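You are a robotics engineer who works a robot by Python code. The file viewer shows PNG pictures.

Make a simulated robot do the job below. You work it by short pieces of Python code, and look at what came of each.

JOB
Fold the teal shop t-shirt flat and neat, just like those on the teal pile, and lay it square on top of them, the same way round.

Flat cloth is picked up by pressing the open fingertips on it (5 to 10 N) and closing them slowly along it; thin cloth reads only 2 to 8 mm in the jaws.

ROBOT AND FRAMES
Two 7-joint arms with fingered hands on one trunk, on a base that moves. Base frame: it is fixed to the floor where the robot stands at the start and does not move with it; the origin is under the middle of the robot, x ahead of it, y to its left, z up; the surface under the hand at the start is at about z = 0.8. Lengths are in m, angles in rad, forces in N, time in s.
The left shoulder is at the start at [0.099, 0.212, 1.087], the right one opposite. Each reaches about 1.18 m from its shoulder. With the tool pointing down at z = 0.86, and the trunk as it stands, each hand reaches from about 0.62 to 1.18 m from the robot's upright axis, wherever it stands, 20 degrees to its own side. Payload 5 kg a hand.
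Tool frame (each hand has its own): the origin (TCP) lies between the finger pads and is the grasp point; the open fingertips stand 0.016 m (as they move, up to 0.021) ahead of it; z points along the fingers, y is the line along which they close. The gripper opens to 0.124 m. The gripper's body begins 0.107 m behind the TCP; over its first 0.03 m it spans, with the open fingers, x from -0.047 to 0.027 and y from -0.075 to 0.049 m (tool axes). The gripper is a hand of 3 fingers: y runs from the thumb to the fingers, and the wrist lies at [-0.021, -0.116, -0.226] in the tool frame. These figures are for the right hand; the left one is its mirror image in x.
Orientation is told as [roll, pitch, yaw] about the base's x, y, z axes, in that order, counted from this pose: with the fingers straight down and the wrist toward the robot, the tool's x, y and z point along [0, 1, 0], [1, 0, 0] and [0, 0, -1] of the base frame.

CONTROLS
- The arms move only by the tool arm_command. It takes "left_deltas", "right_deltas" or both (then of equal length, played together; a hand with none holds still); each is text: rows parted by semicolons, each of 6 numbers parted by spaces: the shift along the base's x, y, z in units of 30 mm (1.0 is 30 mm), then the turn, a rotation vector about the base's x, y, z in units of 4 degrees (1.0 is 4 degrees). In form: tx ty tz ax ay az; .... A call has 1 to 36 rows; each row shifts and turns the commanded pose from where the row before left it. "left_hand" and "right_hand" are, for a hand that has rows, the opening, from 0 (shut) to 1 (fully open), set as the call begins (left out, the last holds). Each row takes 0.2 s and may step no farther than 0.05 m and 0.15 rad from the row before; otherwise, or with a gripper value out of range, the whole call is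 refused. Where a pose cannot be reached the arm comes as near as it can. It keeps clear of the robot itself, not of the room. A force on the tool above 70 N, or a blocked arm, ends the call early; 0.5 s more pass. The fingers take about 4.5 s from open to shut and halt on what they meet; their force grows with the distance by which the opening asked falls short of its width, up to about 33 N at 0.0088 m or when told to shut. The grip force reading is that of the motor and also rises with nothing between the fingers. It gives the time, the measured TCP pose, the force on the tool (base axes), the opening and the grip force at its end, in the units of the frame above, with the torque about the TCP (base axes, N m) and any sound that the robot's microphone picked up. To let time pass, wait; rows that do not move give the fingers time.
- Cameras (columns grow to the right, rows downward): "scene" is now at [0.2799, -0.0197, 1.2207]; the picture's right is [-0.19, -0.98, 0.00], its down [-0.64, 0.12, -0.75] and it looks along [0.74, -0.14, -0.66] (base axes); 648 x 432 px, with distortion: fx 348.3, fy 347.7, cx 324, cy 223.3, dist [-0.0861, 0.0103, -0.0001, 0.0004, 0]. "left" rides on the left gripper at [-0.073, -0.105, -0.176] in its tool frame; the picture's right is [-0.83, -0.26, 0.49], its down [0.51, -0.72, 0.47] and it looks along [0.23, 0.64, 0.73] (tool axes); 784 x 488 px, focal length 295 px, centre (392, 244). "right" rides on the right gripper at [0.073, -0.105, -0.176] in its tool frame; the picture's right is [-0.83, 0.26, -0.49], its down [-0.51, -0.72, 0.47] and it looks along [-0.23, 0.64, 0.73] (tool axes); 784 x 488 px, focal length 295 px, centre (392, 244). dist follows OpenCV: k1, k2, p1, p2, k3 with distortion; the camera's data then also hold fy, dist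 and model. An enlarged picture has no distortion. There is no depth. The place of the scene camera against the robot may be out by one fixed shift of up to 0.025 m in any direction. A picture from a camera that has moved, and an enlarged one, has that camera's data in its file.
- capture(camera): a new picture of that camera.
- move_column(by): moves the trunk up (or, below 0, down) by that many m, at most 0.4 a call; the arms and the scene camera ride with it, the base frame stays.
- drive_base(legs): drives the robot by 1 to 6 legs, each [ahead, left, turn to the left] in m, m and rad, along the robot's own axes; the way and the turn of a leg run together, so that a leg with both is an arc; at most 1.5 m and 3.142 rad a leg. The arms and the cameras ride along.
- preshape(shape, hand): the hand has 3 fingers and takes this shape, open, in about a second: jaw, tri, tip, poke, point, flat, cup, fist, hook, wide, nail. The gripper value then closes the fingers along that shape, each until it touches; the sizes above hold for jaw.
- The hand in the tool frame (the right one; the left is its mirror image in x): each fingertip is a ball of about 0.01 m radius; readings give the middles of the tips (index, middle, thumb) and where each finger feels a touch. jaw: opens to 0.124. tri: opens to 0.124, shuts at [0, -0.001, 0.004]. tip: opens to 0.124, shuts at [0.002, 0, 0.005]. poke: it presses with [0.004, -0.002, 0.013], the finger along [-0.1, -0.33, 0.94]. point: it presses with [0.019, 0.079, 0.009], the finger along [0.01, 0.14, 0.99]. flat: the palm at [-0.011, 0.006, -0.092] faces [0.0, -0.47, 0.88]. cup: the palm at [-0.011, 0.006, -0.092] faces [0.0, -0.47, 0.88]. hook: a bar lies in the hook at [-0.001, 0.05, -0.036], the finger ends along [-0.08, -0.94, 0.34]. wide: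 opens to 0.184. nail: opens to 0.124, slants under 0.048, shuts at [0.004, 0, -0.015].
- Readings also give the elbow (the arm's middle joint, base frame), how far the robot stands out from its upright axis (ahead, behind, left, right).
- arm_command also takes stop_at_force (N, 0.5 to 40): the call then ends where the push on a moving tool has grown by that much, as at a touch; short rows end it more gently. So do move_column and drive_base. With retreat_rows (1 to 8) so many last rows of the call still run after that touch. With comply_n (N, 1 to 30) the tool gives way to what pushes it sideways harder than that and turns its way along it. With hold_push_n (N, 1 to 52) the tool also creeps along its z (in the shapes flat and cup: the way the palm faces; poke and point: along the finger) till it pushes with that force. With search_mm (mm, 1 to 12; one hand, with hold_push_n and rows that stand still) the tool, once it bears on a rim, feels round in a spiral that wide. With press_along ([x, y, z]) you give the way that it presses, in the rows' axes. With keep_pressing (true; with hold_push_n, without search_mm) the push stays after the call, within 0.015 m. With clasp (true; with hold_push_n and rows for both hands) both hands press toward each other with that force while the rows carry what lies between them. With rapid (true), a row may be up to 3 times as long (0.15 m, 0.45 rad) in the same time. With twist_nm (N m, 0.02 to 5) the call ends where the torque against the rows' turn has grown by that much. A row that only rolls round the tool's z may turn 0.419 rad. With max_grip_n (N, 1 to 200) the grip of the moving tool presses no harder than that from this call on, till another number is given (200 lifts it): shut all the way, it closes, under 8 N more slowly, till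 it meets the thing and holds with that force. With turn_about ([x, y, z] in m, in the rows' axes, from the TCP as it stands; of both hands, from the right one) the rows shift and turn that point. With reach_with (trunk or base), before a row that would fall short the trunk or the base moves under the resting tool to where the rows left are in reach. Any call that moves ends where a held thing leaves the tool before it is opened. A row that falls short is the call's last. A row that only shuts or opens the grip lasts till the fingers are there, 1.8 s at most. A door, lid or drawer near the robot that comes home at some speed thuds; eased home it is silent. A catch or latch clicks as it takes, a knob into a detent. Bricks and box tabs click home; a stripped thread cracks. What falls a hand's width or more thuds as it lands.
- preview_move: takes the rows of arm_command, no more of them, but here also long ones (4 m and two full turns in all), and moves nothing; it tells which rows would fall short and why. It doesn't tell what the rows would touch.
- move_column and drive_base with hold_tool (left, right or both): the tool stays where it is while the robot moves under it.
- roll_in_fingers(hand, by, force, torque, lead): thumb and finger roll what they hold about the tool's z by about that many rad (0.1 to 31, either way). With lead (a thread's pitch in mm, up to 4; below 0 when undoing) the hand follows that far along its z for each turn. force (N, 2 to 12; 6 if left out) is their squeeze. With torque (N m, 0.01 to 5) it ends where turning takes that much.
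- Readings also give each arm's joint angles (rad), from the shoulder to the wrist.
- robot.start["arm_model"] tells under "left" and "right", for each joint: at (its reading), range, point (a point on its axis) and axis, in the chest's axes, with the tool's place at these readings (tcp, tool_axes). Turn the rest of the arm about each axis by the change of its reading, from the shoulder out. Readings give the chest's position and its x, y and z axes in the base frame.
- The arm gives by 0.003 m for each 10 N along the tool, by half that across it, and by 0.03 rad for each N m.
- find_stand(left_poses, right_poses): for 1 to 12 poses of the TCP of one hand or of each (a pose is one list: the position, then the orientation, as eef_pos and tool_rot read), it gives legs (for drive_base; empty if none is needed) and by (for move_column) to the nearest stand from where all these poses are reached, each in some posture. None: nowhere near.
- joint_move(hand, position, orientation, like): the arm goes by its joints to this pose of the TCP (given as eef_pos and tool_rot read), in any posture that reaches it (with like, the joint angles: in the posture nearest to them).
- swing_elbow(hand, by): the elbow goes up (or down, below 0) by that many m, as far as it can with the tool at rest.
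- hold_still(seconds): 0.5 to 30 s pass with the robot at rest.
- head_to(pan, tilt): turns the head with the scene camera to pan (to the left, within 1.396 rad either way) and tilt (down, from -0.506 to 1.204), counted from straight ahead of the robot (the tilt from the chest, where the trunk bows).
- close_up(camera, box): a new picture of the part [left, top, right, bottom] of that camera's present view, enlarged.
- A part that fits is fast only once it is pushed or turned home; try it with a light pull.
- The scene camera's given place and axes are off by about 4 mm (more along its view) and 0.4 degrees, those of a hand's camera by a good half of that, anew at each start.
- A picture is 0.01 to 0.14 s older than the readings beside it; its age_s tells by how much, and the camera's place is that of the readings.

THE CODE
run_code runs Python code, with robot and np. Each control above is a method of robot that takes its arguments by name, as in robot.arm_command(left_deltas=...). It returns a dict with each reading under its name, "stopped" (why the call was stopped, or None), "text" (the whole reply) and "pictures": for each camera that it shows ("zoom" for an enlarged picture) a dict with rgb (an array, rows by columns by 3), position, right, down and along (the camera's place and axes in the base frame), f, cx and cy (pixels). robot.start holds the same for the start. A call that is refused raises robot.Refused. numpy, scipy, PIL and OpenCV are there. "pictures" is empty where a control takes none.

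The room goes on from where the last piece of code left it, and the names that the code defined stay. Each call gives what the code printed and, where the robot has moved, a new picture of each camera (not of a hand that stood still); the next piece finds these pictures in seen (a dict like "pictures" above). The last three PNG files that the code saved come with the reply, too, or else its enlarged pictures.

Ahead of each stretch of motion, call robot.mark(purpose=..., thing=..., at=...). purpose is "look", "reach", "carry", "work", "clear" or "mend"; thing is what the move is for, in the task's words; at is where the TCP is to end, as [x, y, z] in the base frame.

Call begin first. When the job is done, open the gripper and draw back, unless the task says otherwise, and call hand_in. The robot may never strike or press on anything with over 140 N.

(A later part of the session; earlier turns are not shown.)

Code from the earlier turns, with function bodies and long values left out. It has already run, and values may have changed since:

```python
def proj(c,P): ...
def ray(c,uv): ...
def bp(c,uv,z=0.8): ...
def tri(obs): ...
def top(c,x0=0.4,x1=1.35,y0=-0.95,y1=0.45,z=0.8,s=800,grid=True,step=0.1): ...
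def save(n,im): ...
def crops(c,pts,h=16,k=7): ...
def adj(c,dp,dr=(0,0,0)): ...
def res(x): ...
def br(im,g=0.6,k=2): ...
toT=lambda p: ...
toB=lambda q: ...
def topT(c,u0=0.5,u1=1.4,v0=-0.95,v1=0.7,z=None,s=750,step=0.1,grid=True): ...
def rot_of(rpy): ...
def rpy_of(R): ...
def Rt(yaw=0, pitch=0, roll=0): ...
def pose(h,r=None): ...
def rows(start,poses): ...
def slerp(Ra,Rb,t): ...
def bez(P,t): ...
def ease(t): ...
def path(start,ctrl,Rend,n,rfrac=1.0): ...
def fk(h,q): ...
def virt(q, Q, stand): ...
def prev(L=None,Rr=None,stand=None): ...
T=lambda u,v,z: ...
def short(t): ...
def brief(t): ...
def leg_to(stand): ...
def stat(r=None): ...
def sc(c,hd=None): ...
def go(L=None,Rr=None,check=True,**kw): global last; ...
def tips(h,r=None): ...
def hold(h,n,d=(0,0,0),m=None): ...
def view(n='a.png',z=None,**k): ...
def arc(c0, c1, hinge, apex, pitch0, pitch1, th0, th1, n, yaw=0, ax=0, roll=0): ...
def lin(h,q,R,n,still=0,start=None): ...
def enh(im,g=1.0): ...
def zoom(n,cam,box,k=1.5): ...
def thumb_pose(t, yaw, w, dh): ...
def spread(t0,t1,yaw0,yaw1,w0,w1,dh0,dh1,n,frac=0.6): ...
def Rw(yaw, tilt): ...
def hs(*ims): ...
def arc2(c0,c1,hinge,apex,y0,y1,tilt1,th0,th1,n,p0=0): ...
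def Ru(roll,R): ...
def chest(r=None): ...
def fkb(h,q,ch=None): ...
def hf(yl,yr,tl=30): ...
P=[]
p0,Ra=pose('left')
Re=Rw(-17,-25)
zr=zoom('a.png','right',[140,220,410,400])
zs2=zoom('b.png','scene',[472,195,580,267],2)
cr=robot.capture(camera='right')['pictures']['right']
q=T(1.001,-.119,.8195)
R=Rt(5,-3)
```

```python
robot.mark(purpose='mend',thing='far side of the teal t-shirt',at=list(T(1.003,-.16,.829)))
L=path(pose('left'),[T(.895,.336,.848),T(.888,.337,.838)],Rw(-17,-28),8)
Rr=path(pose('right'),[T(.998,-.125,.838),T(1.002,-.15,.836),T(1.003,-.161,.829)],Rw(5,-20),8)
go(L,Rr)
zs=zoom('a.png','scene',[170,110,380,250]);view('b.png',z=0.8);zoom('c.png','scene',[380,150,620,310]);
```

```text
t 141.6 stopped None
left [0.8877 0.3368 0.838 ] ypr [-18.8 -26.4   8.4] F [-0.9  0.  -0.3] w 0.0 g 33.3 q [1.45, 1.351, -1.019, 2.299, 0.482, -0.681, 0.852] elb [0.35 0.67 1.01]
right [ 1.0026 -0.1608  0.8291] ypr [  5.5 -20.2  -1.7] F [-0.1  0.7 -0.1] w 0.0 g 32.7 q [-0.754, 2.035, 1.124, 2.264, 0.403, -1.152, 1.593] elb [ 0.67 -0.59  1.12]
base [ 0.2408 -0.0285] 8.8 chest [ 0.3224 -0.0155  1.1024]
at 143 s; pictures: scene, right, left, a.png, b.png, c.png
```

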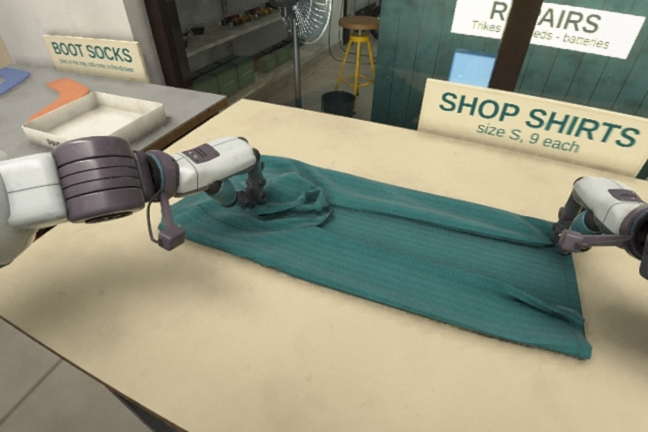

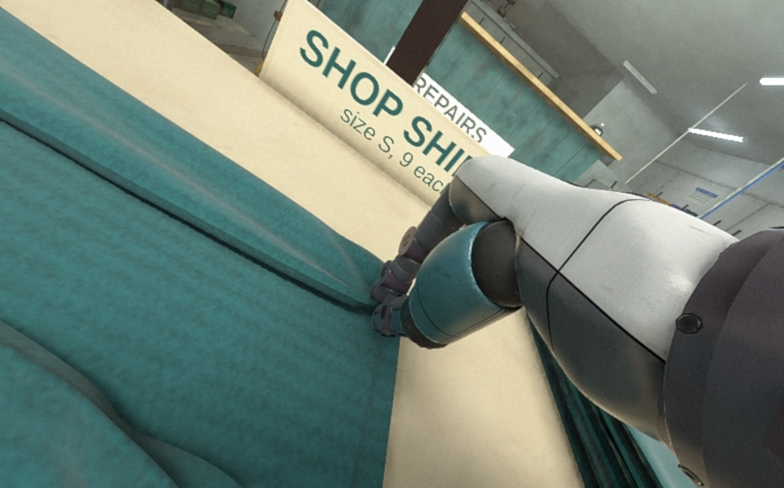

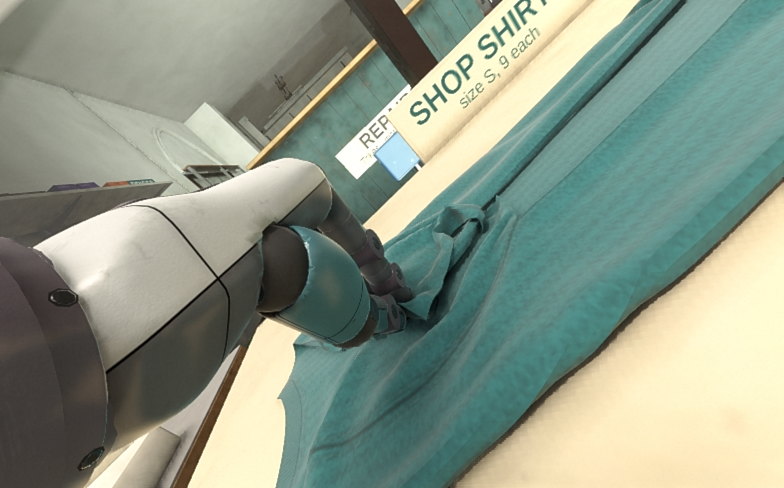

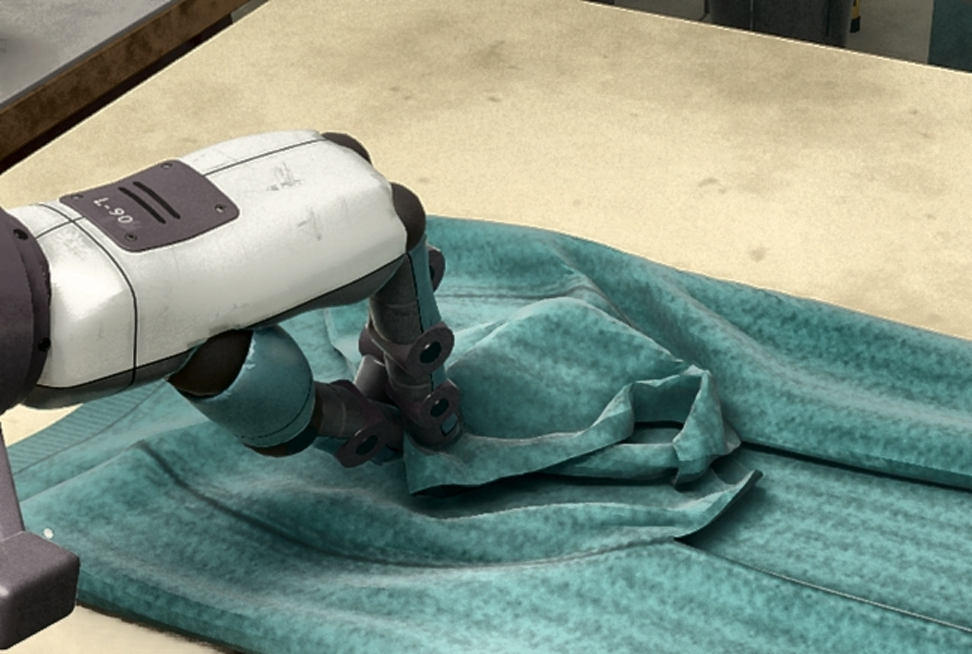

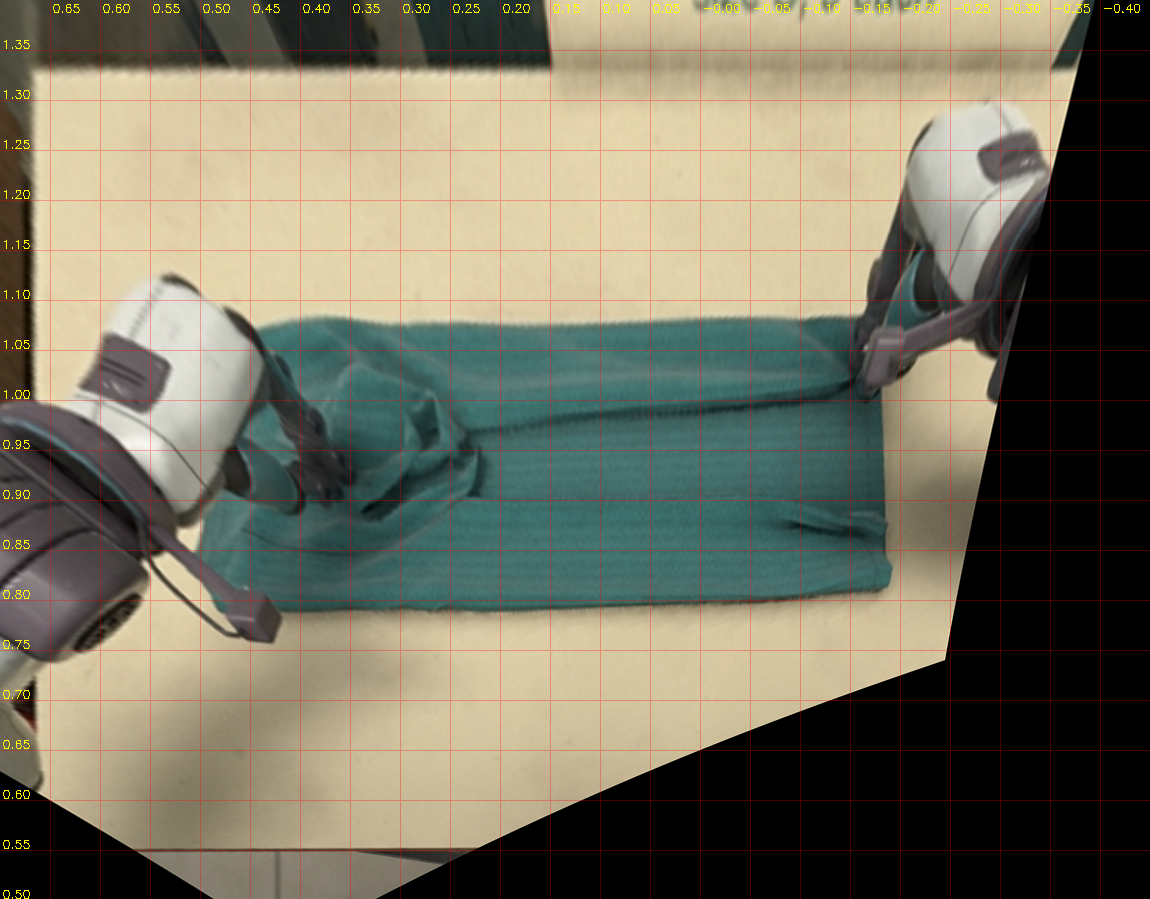

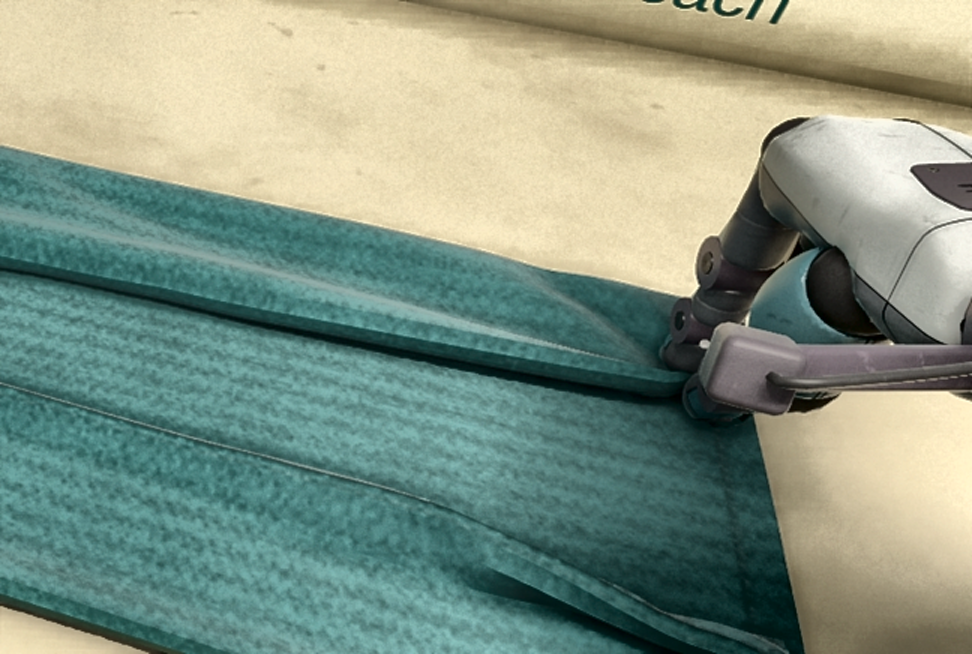

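```python
go(lin('left',T(.863,.339,.837),Rw(-12,-24),4),None)
zs=zoom('a.png','scene',[170,110,380,250]);view('b.png',z=0.8);
```

```text
t 149.0 stopped None
left [0.8633 0.3391 0.8367] ypr [-13.4 -23.6   5.7] F [-0.  -0.2 -0.5] w 0.0 g 32.9 q [1.438, 1.381, -1.004, 2.353, 0.503, -0.771, 0.925] elb [0.34 0.67 1.02]
right [ 1.0024 -0.1609  0.829 ] ypr [  5.5 -20.2  -1.7] F [-0.3  0.6 -0.1] w 0.0 g 33.2 q [-0.754, 2.035, 1.124, 2.264, 0.403, -1.154, 1.593] elb [ 0.67 -0.59  1.12]
base [ 0.2408 -0.0285] 8.8 chest [ 0.3224 -0.0155  1.1024]
at 150 s; pictures: scene, left, a.png, b.png
```

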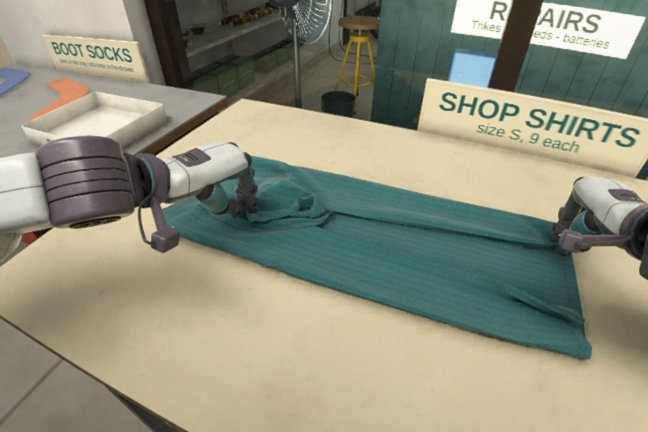

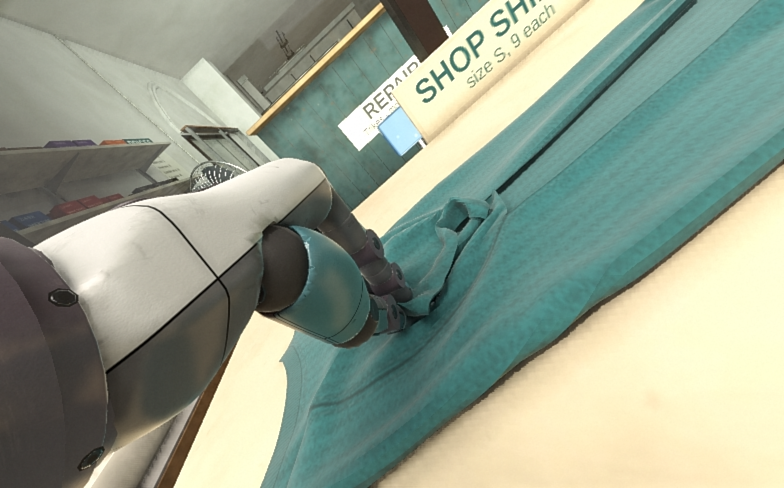

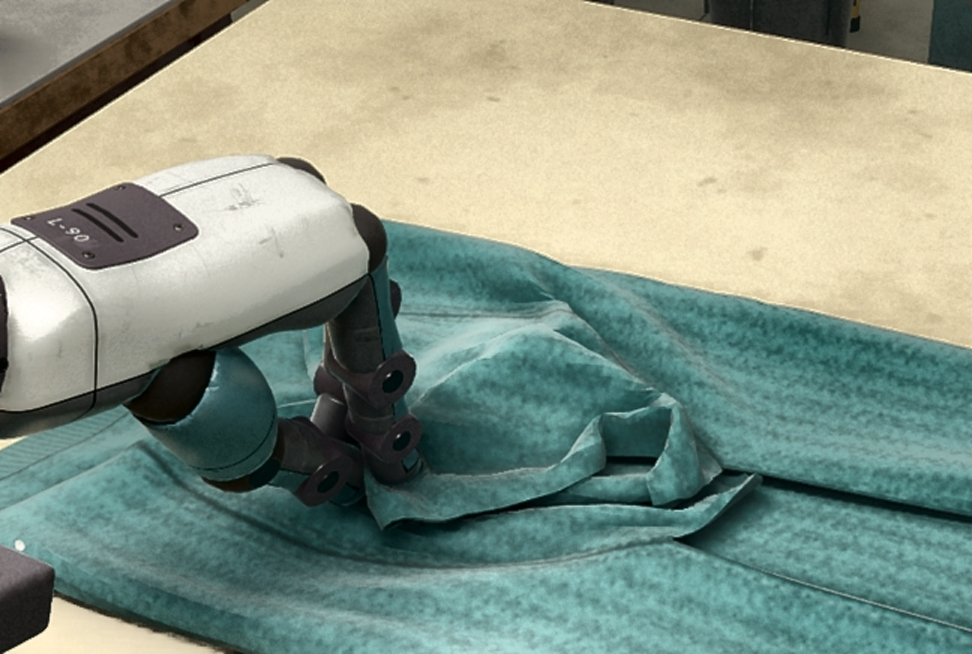

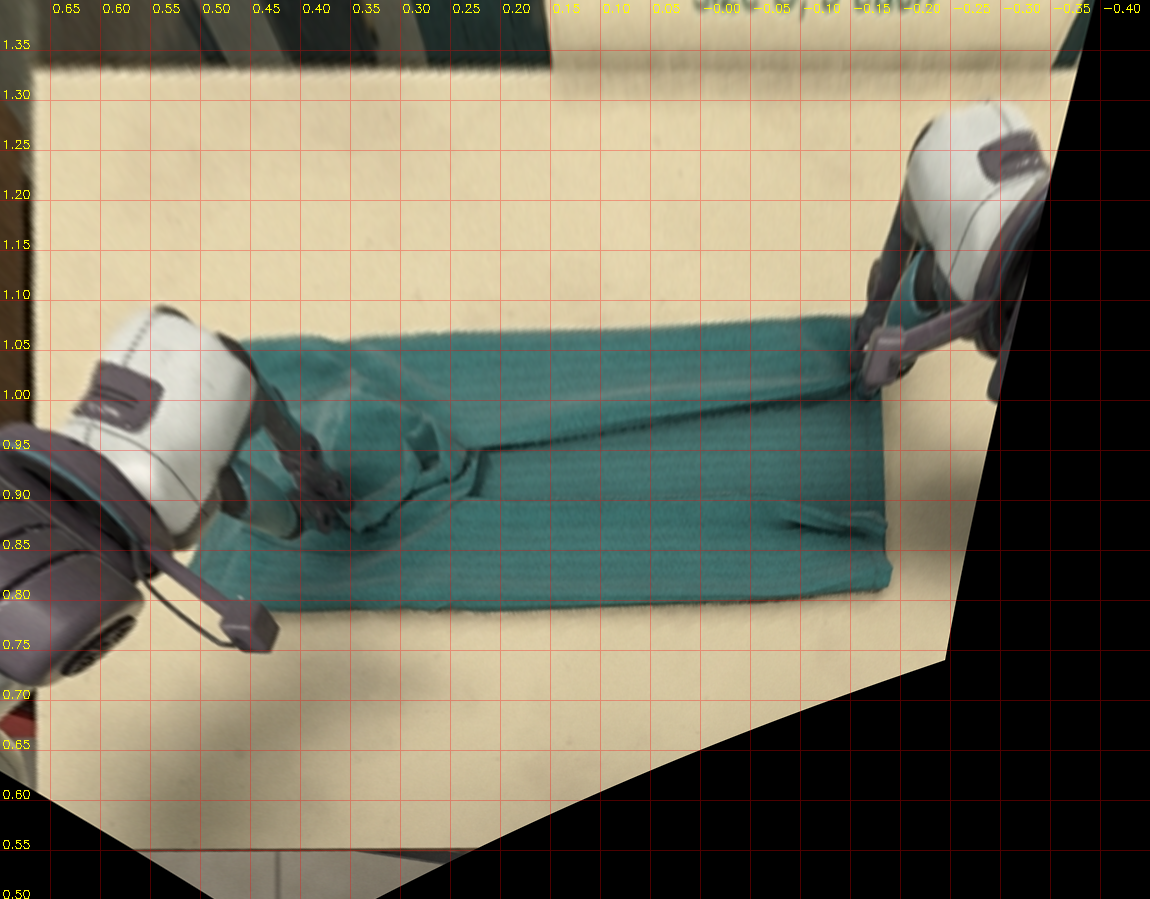

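```python
robot.mark(purpose='clear',thing='far side of the teal t-shirt',at=list(T(.88,.30,.92)))
pl,Rl=pose('left');pr,Rq=pose('right')
aL=lin('left',pl+toB([0.004,0,0.005]),Rl,3,2);aR=lin('right',pr+toB([0,0,0.003]),Rq,3,2)
bL=path(aL[-1],[pl+toB([-0.012,0,0.04]),T(.865,.32,.91),T(.88,.30,.92)],Rt(10,0),8)
bR=path(aR[-1],[pr+toB([-0.012,0,0.035]),T(1.0,-.17,.90),T(1.01,-.18,.92)],Rt(25,0),8)
go(aL+bL,aR+bR,left_hand=0.028/0.124,right_hand=0.028/0.124)
view('a.png',z=0.8);zl=zoom('b.png','left',[330,190,600,420]);zs=zoom('c.png','scene',[200,145,350,245],2);
```

```text
t 153.6 stopped None
left [0.8804 0.2996 0.9212] ypr [10.3  0.2 -0.2] F [-0.3  0.1 -0.2] w 0.0288 g 0.0 q [1.794, 1.033, -0.955, 2.225, 0.988, -1.6, 1.049] elb [0.5  0.63 1.  ]
right [ 1.01   -0.1798  0.92  ] ypr [24.8  0.  -0.3] F [-0.  -0.2 -0.1] w 0.0298 g 0.0 q [-0.494, 2.018, 1.15, 2.032, 1.319, -0.962, 0.728] elb [ 0.65 -0.6   1.18]
base [ 0.2408 -0.0285] 8.8 chest [ 0.3222 -0.0157  1.1024]
at 154 s; pictures: scene, right, left, a.png, b.png, c.png
```

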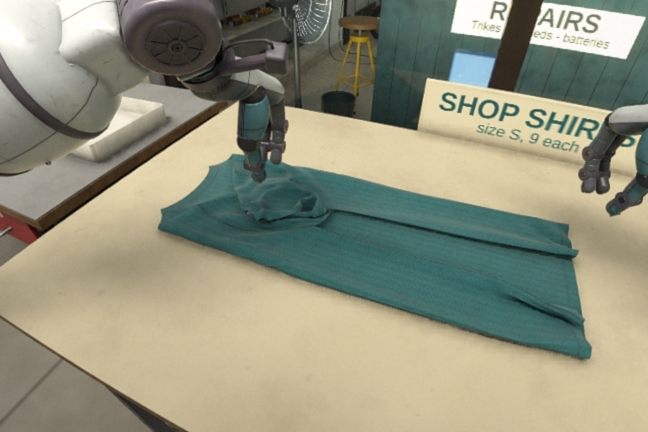

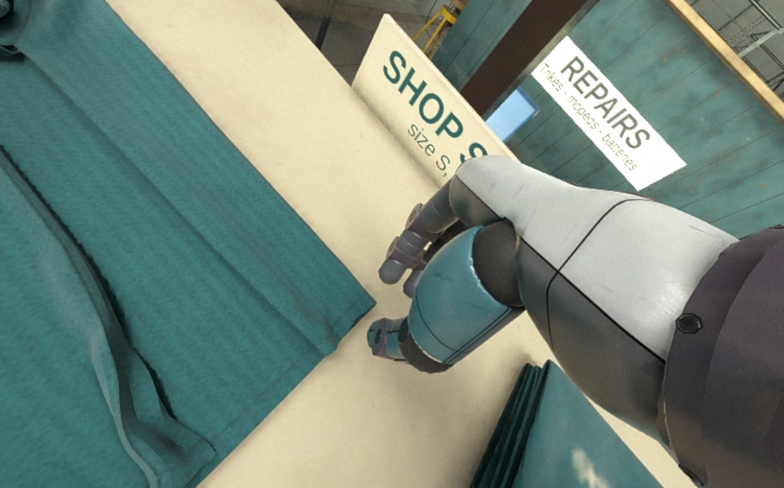

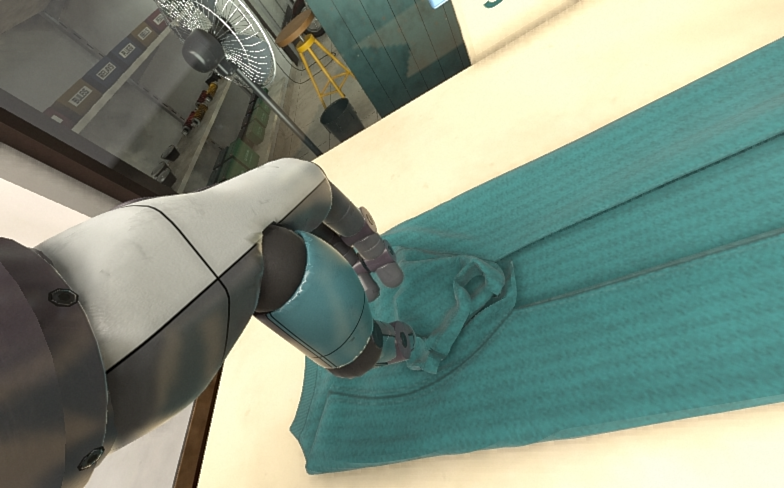

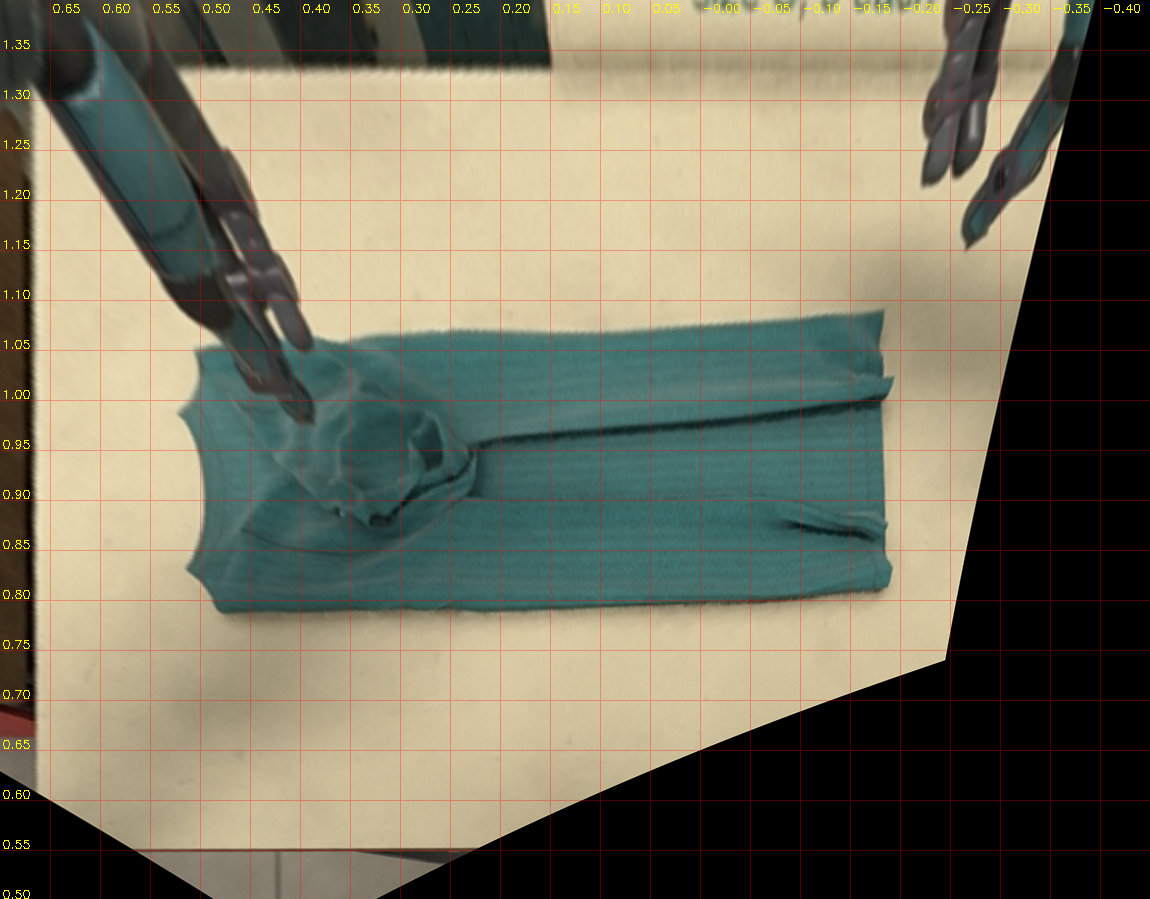

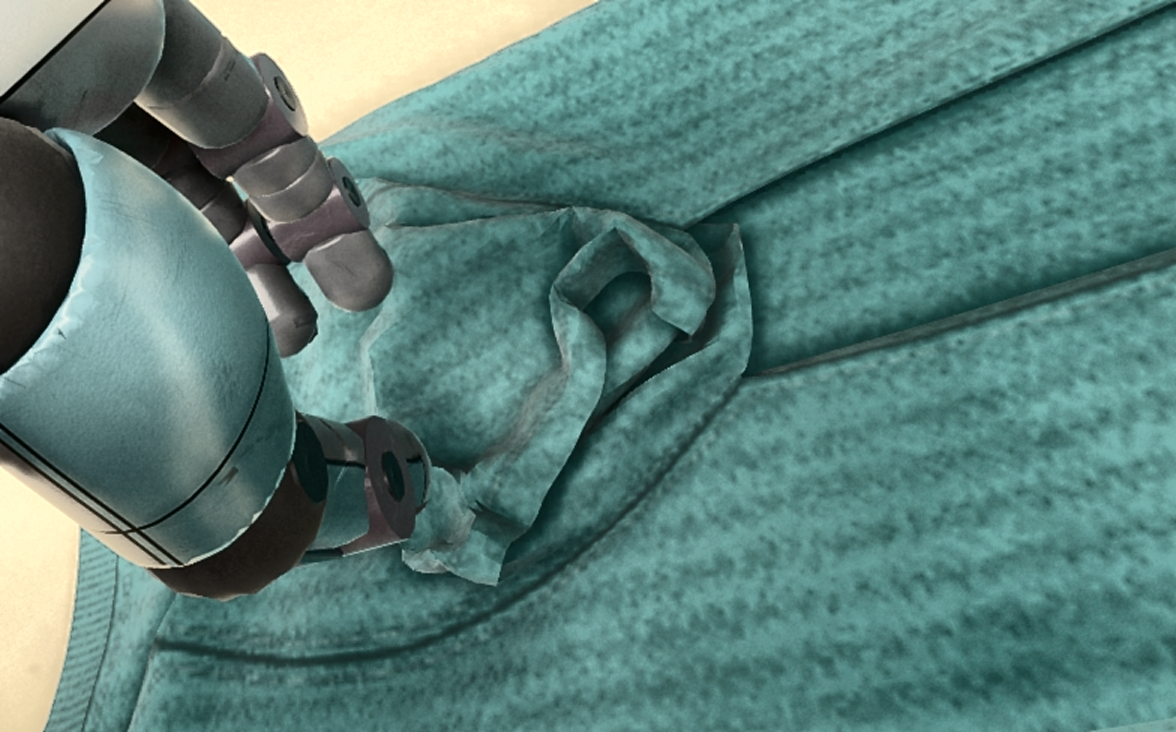

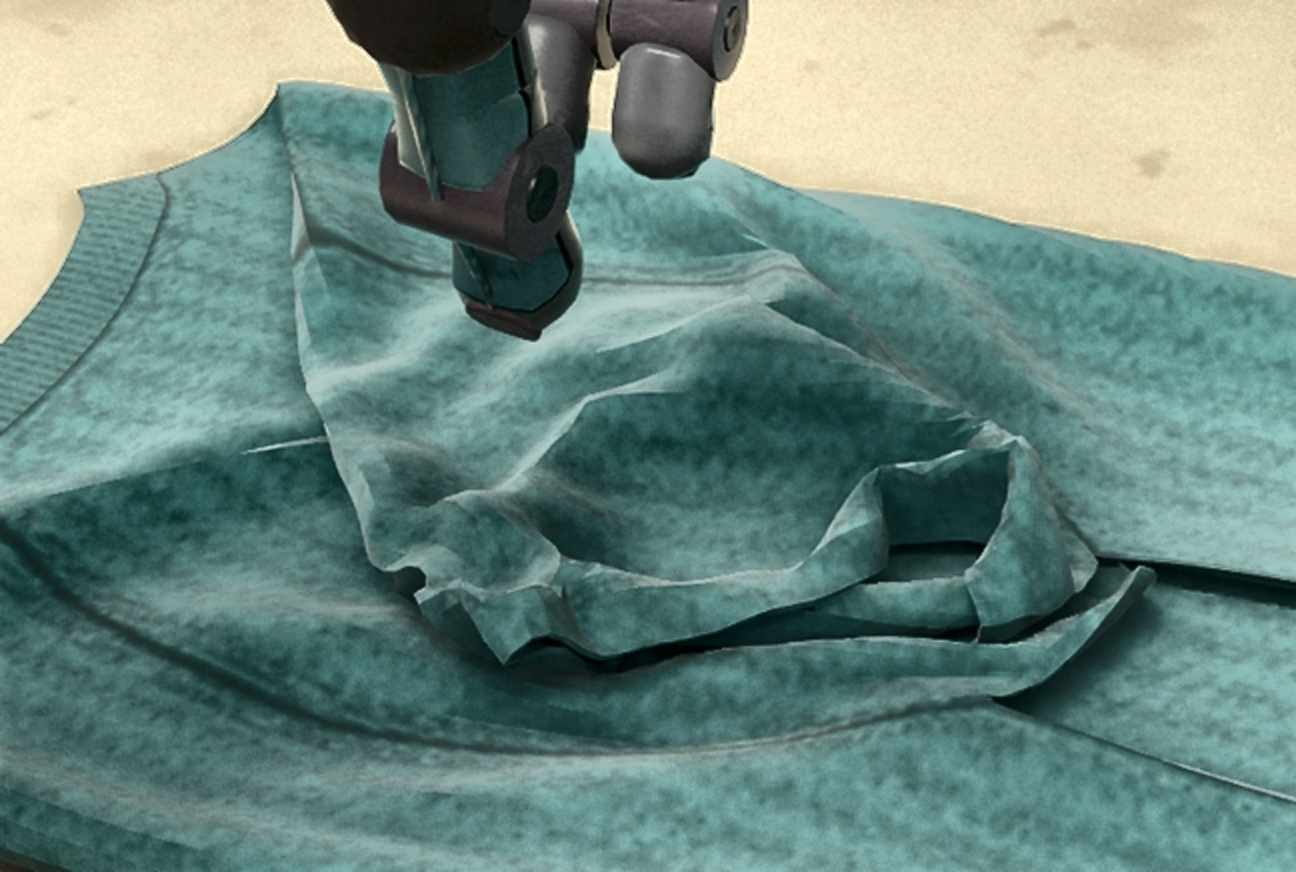

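```python
for nm,a,b in [('cuff top',(615,230),(1012,445)),('cuff top2',(553,290),(878,470)),('cuff low',(692,336),(978,630)),('tip',(497,585),(503,663)),('ridge',(385,228),(755,300)),('ridge2',(372,180),(792,255)),('ridge3',(365,350),(585,400))]:
    p,e=tri([(zl,np.array(a)/1.5),(zs,np.array(b)/2)]);print(nm,toT(p),np.round(e,4))
```

```text
cuff top [0.9392 0.2457 0.8362] [0.0004 0.0004]
cuff top2 [0.9306 0.2716 0.828 ] [0.0001 0.0001]
cuff low [0.9067 0.2375 0.8155] [0.0008 0.0008]
tip [0.8487 0.3096 0.8279] [0.0009 0.0009]
ridge [0.9808 0.3279 0.8228] [0.0006 0.0006]
ridge2 [1.0097 0.3337 0.8156] [0.0003 0.0003]
ridge3 [0.9363 0.3447 0.8202] [0.0003 0.0003]
at 154 s; pictures: none, as the robot has not moved
```

```python
q=T(.895,.288,.83);R=Rt(-39,0)
robot.mark(purpose='work',thing='pat the cuff of the teal t-shirt flat',at=list(T(.895,.288,.82)))
go(path(pose('left'),[T(.89,.29,.91),q+[0,0,.04],q+[0,0,.012]],R,10)+lin('left',q+[0,0,-.004],R,2,start=(q+[0,0,.012],R)),None,left_hand=0.076/0.124)
go(hold('left',5),None,hold_push_n=8,check=False)
zoom('a.png','scene',[200,145,350,245])
go(path(pose('left'),[q+[0,0,.06],T(.885,.27,.915),T(.88,.25,.92)],Rt(10),9),None,left_hand=0.05/0.124)
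zl=zoom('b.png','left',[330,220,600,450]);zs=zoom('c.png','scene',[200,145,350,245],2);
```

```text
t 156.5 stopped None
left [0.8948 0.2886 0.8251] ypr [-39.1  -0.1   0.3] F [-0.5 -0.1  0. ] w 0.0732 g 0.1 q [1.635, 1.082, -0.974, 2.039, 1.358, -1.114, 0.028] elb [0.46 0.63 0.97]
right [ 1.0102 -0.1801  0.9195] ypr [24.7  0.  -0.3] F [-0.2 -0.1 -0.1] w 0.0298 g 0.0 q [-0.494, 2.016, 1.15, 2.032, 1.318, -0.962, 0.73] elb [ 0.65 -0.6   1.18]
base [ 0.2408 -0.0285] 8.8 chest [ 0.3224 -0.0155  1.1024]
t 157.9 stopped None
left [0.8947 0.2886 0.8166] ypr [-39.1  -0.3   0.5] F [-0.5  0.4  7.7] w 0.0749 g 0.1 q [1.62, 1.082, -0.977, 2.039, 1.344, -1.098, 0.024] elb [0.46 0.63 0.97]
right [ 1.0097 -0.1804  0.9198] ypr [24.7  0.  -0.3] F [ 0.  -0.1 -0.1] w 0.0298 g 0.1 q [-0.494, 2.016, 1.15, 2.032, 1.318, -0.962, 0.73] elb [ 0.65 -0.6   1.18]
base [ 0.2408 -0.0285] 8.8 chest [ 0.3217 -0.0155  1.1023]
t 160.2 stopped None
left [0.8806 0.2498 0.9166] ypr [10.3 -0.1 -0.2] F [-0.3  0.4 -0.2] w 0.0487 g 0.1 q [1.796, 0.93, -0.972, 2.25, 0.934, -1.677, 1.124] elb [0.54 0.6  0.99]
right [ 1.0105 -0.1805  0.9192] ypr [24.7  0.1 -0.3] F [ 0.  -0.1  0.1] w 0.0298 g 0.1 q [-0.496, 2.018, 1.15, 2.032, 1.316, -0.962, 0.73] elb [ 0.65 -0.6   1.18]
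base [ 0.2408 -0.0285] 8.8 chest [ 0.3224 -0.0157  1.1032]
at 160 s; pictures: scene, left, a.png, b.png, c.png
```

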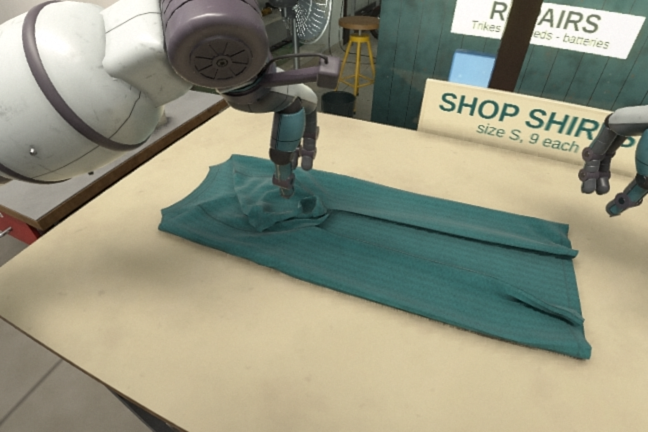

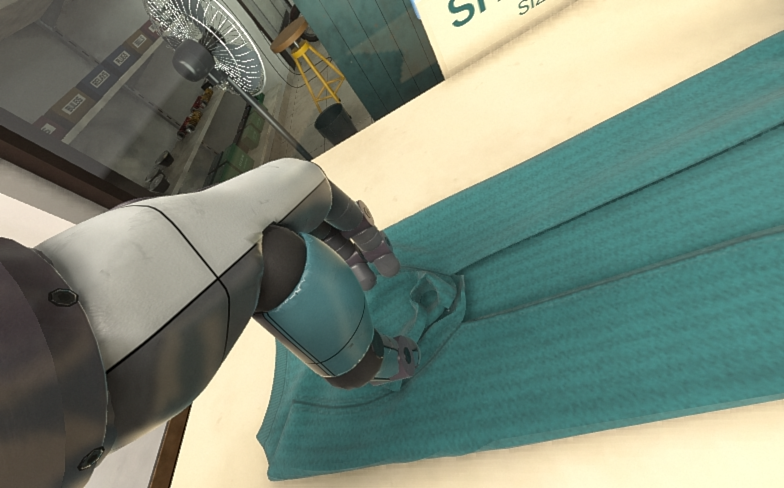

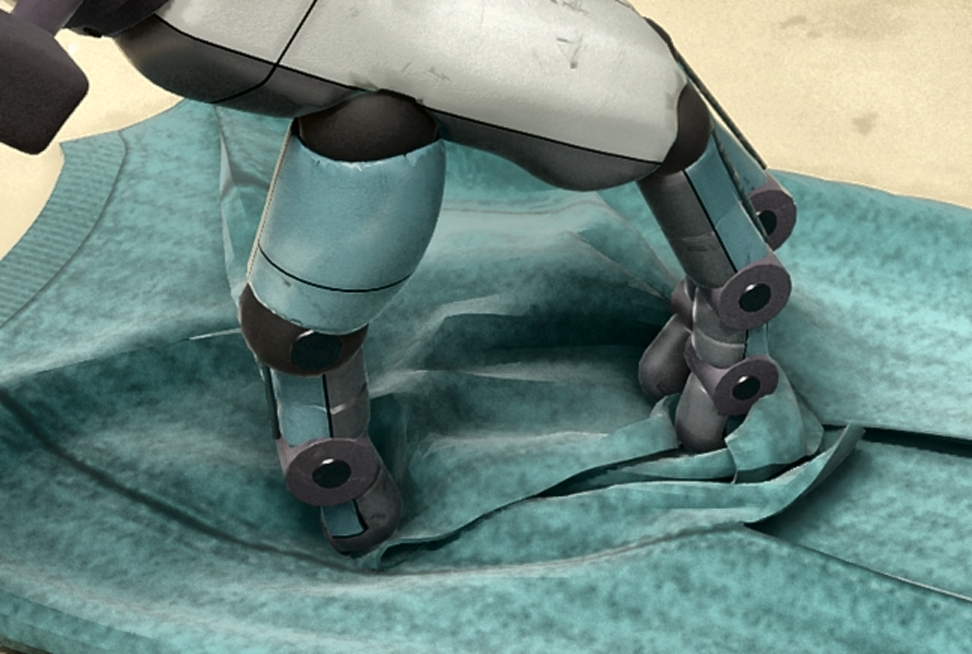

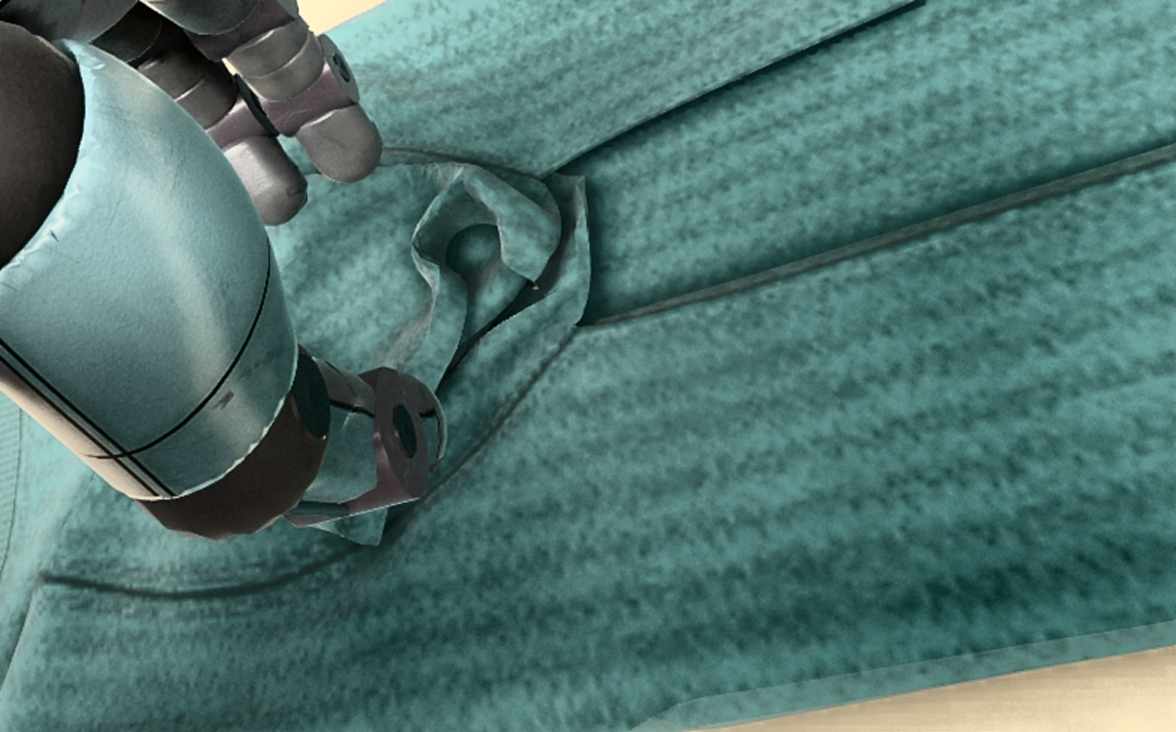

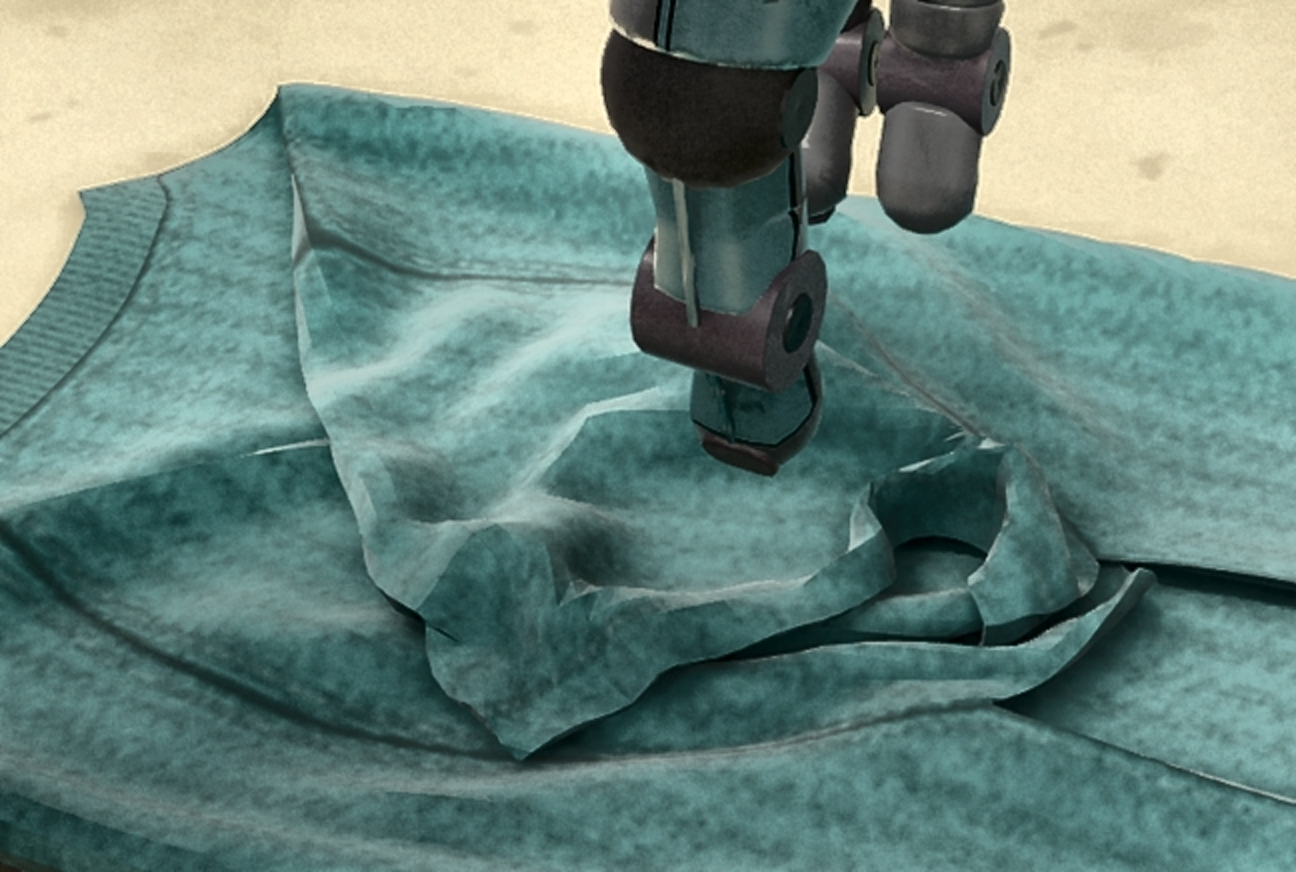

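```python
def HF(v,z,t,sh=0,yl=84,yr=100):
    du=-0.042*(v+.16)
    return (T(.838+du,v-sh,z),Ru(-t,Rt(yl))),(T(1.052+du,v+.004-sh,z),Ru(-t,Rt(yr)))
def seq(sh):
    S=[HF(-.16,.87,0),HF(-.16,.815,0),HF(-.11,.95,5),HF(-.03,1.04,12),HF(.40,.95,28,sh),HF(.435,.845,38,sh),HF(.46,.9,25,sh)]
    return [s[0] for s in S],[s[1] for s in S]
for hd in (35,45,52):
  for u,v in ((0.22,-0.35),(0.26,-0.35),(0.22,-0.43),(0.26,-0.43),(0.26,-0.5)):
    print((u,v,hd),brief(prev(*seq(0.36),(u,v,hd))))
```

```text
(0.22, -0.35, 35) r:row 5, 6, 7 (row 5: joint 2 at its end (1 is at the shoulder); short by 0.066 m and 0
(0.26, -0.35, 35) r:row 5, 6, 7 (row 5: joint 2 at its end (1 is at the shoulder); short by 0.05 m and 0.
(0.22, -0.43, 35) r:row 4, 5, 6, 7 (row 4: joint 2 at its end (1 is at the shoulder); short by 0.029 m an
(0.26, -0.43, 35) r:row 4, 5, 6, 7 (row 4: joint 2 at its end (1 is at the shoulder); short by 0.013 m an
(0.26, -0.5, 35) r:row 4, 5, 6, 7 (row 4: joint 2 at its end (1 is at the shoulder); short by 0.08 m and
(0.22, -0.35, 45) r:row 6, 7 (row 6: joint 2 at its end (1 is at the shoulder); short by 0.027 m and 0.03
(0.26, -0.35, 45) r:row 6 (row 6: joint 2 at its end (1 is at the shoulder); short by 0.006 m and 0.017 r
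(0.22, -0.43, 45) r:row 5, 6, 7 (row 5: joint 2 at its end (1 is at the shoulder); short by 0.028 m and 0
(0.26, -0.43, 45) r:row 5, 6, 7 (row 5: joint 2 at its end (1 is at the shoulder); short by 0.013 m and 0
(0.26, -0.5, 45) r:row 5, 6, 7 (row 5: joint 2 at its end (1 is at the shoulder); short by 0.081 m and 0
(0.22, -0.35, 52) OK
(0.26, -0.35, 52) OK
(0.22, -0.43, 52) r:row 6, 7 (row 6: joint 2 at its end (1 is at the shoulder); short by 0.031 m and 0.05
(0.26, -0.43, 52) r:row 6 (row 6: joint 2 at its end (1 is at the shoulder); short by 0.008 m and 0.017 r
(0.26, -0.5, 52) r:row 5, 6, 7 (row 5: joint 2 at its end (1 is at the shoulder); short by 0.005 m and 0
at 160 s; pictures: scene
```

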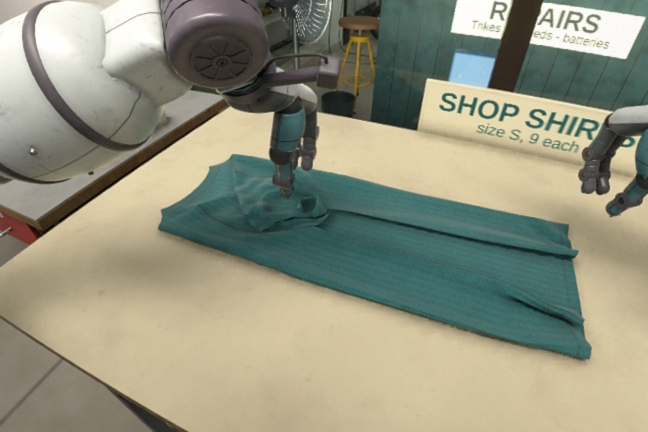

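```python
print(brief(prev(*seq(0.40),(0.26,-0.36,49))))
robot.mark(purpose='reach',thing='hem corners of the teal t-shirt',at=list(T(.838,-.16,.815)))
last=robot.drive_base(legs=[leg_to((0.26,-0.36,49))]);stat()
last=robot.head_to(pan=-0.42,tilt=0.72)
(ql,Rl),(qr,Rq)=HF(-.16,.845,0)
L=path(pose('left'),[T(.70,.05,.95),T(.83,-.15,.93),ql],Rl,18)
Rr=path(pose('right'),[T(1.03,-.10,.93),T(1.052,-.155,.90),qr],Rq,18)
OP=0.034/0.124
go(L,Rr,left_hand=OP,right_hand=OP)
print(tips('left'),tips('right'))
cl=robot.capture(camera='left')['pictures']['left'];cr=robot.capture(camera='right')['pictures']['right']
save('a.png',hs(topT(cl,0.76,1.14,-0.26,0.0,0.803,2200,0.02),topT(cr,0.76,1.14,-0.26,0.0,0.803,2200,0.02)))
```

```text
OK
t 163.9 stopped None
left [0.5713 0.2602 0.9168] ypr [50.3 -0.1 -0.2] F [-0.3 -0.5 -0.3] w 0.0487 g 0.1 q [1.796, 0.93, -0.972, 2.25, 0.935, -1.677, 1.122] elb [0.08 0.31 0.99]
right [0.948  0.0142 0.9198] ypr [64.8  0.  -0.3] F [ 0.1 -0.2 -0.2] w 0.0298 g 0.0 q [-0.496, 2.018, 1.15, 2.032, 1.316, -0.96, 0.73] elb [ 0.94 -0.54  1.18]
base [ 0.2619 -0.3659] 49.1 chest [ 0.3154 -0.3029  1.1032]
t 169.4 stopped None
left [ 0.8381 -0.1603  0.8454] ypr [84.  -0.1  0.3] F [-0.6  0.1 -0.1] w 0.0338 g 0.0 q [2.346, -0.234, -1.716, 1.733, 1.328, -1.915, 2.529] elb [0.57 0.09 1.15]
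right [ 1.0521 -0.1557  0.8451] ypr [100.1   0.1   0.1] F [ 0.3 -0.1 -0.1] w 0.0343 g 0.0 q [-0.588, 1.714, 1.131, 1.796, 1.993, -0.942, -0.686] elb [ 0.9  -0.66  1.11]
base [ 0.2619 -0.3661] 49.1 chest [ 0.3156 -0.3027  1.1034]
[[ 0.849  -0.136   0.8406]
 [ 0.8257 -0.1322  0.8412]
 [ 0.8351 -0.1885  0.8405]] [[ 1.0385 -0.1304  0.8396]
 [ 1.0631 -0.126   0.8397]
 [ 1.0564 -0.1832  0.8421]]
at 169 s; pictures: scene, right, left, a.png
```

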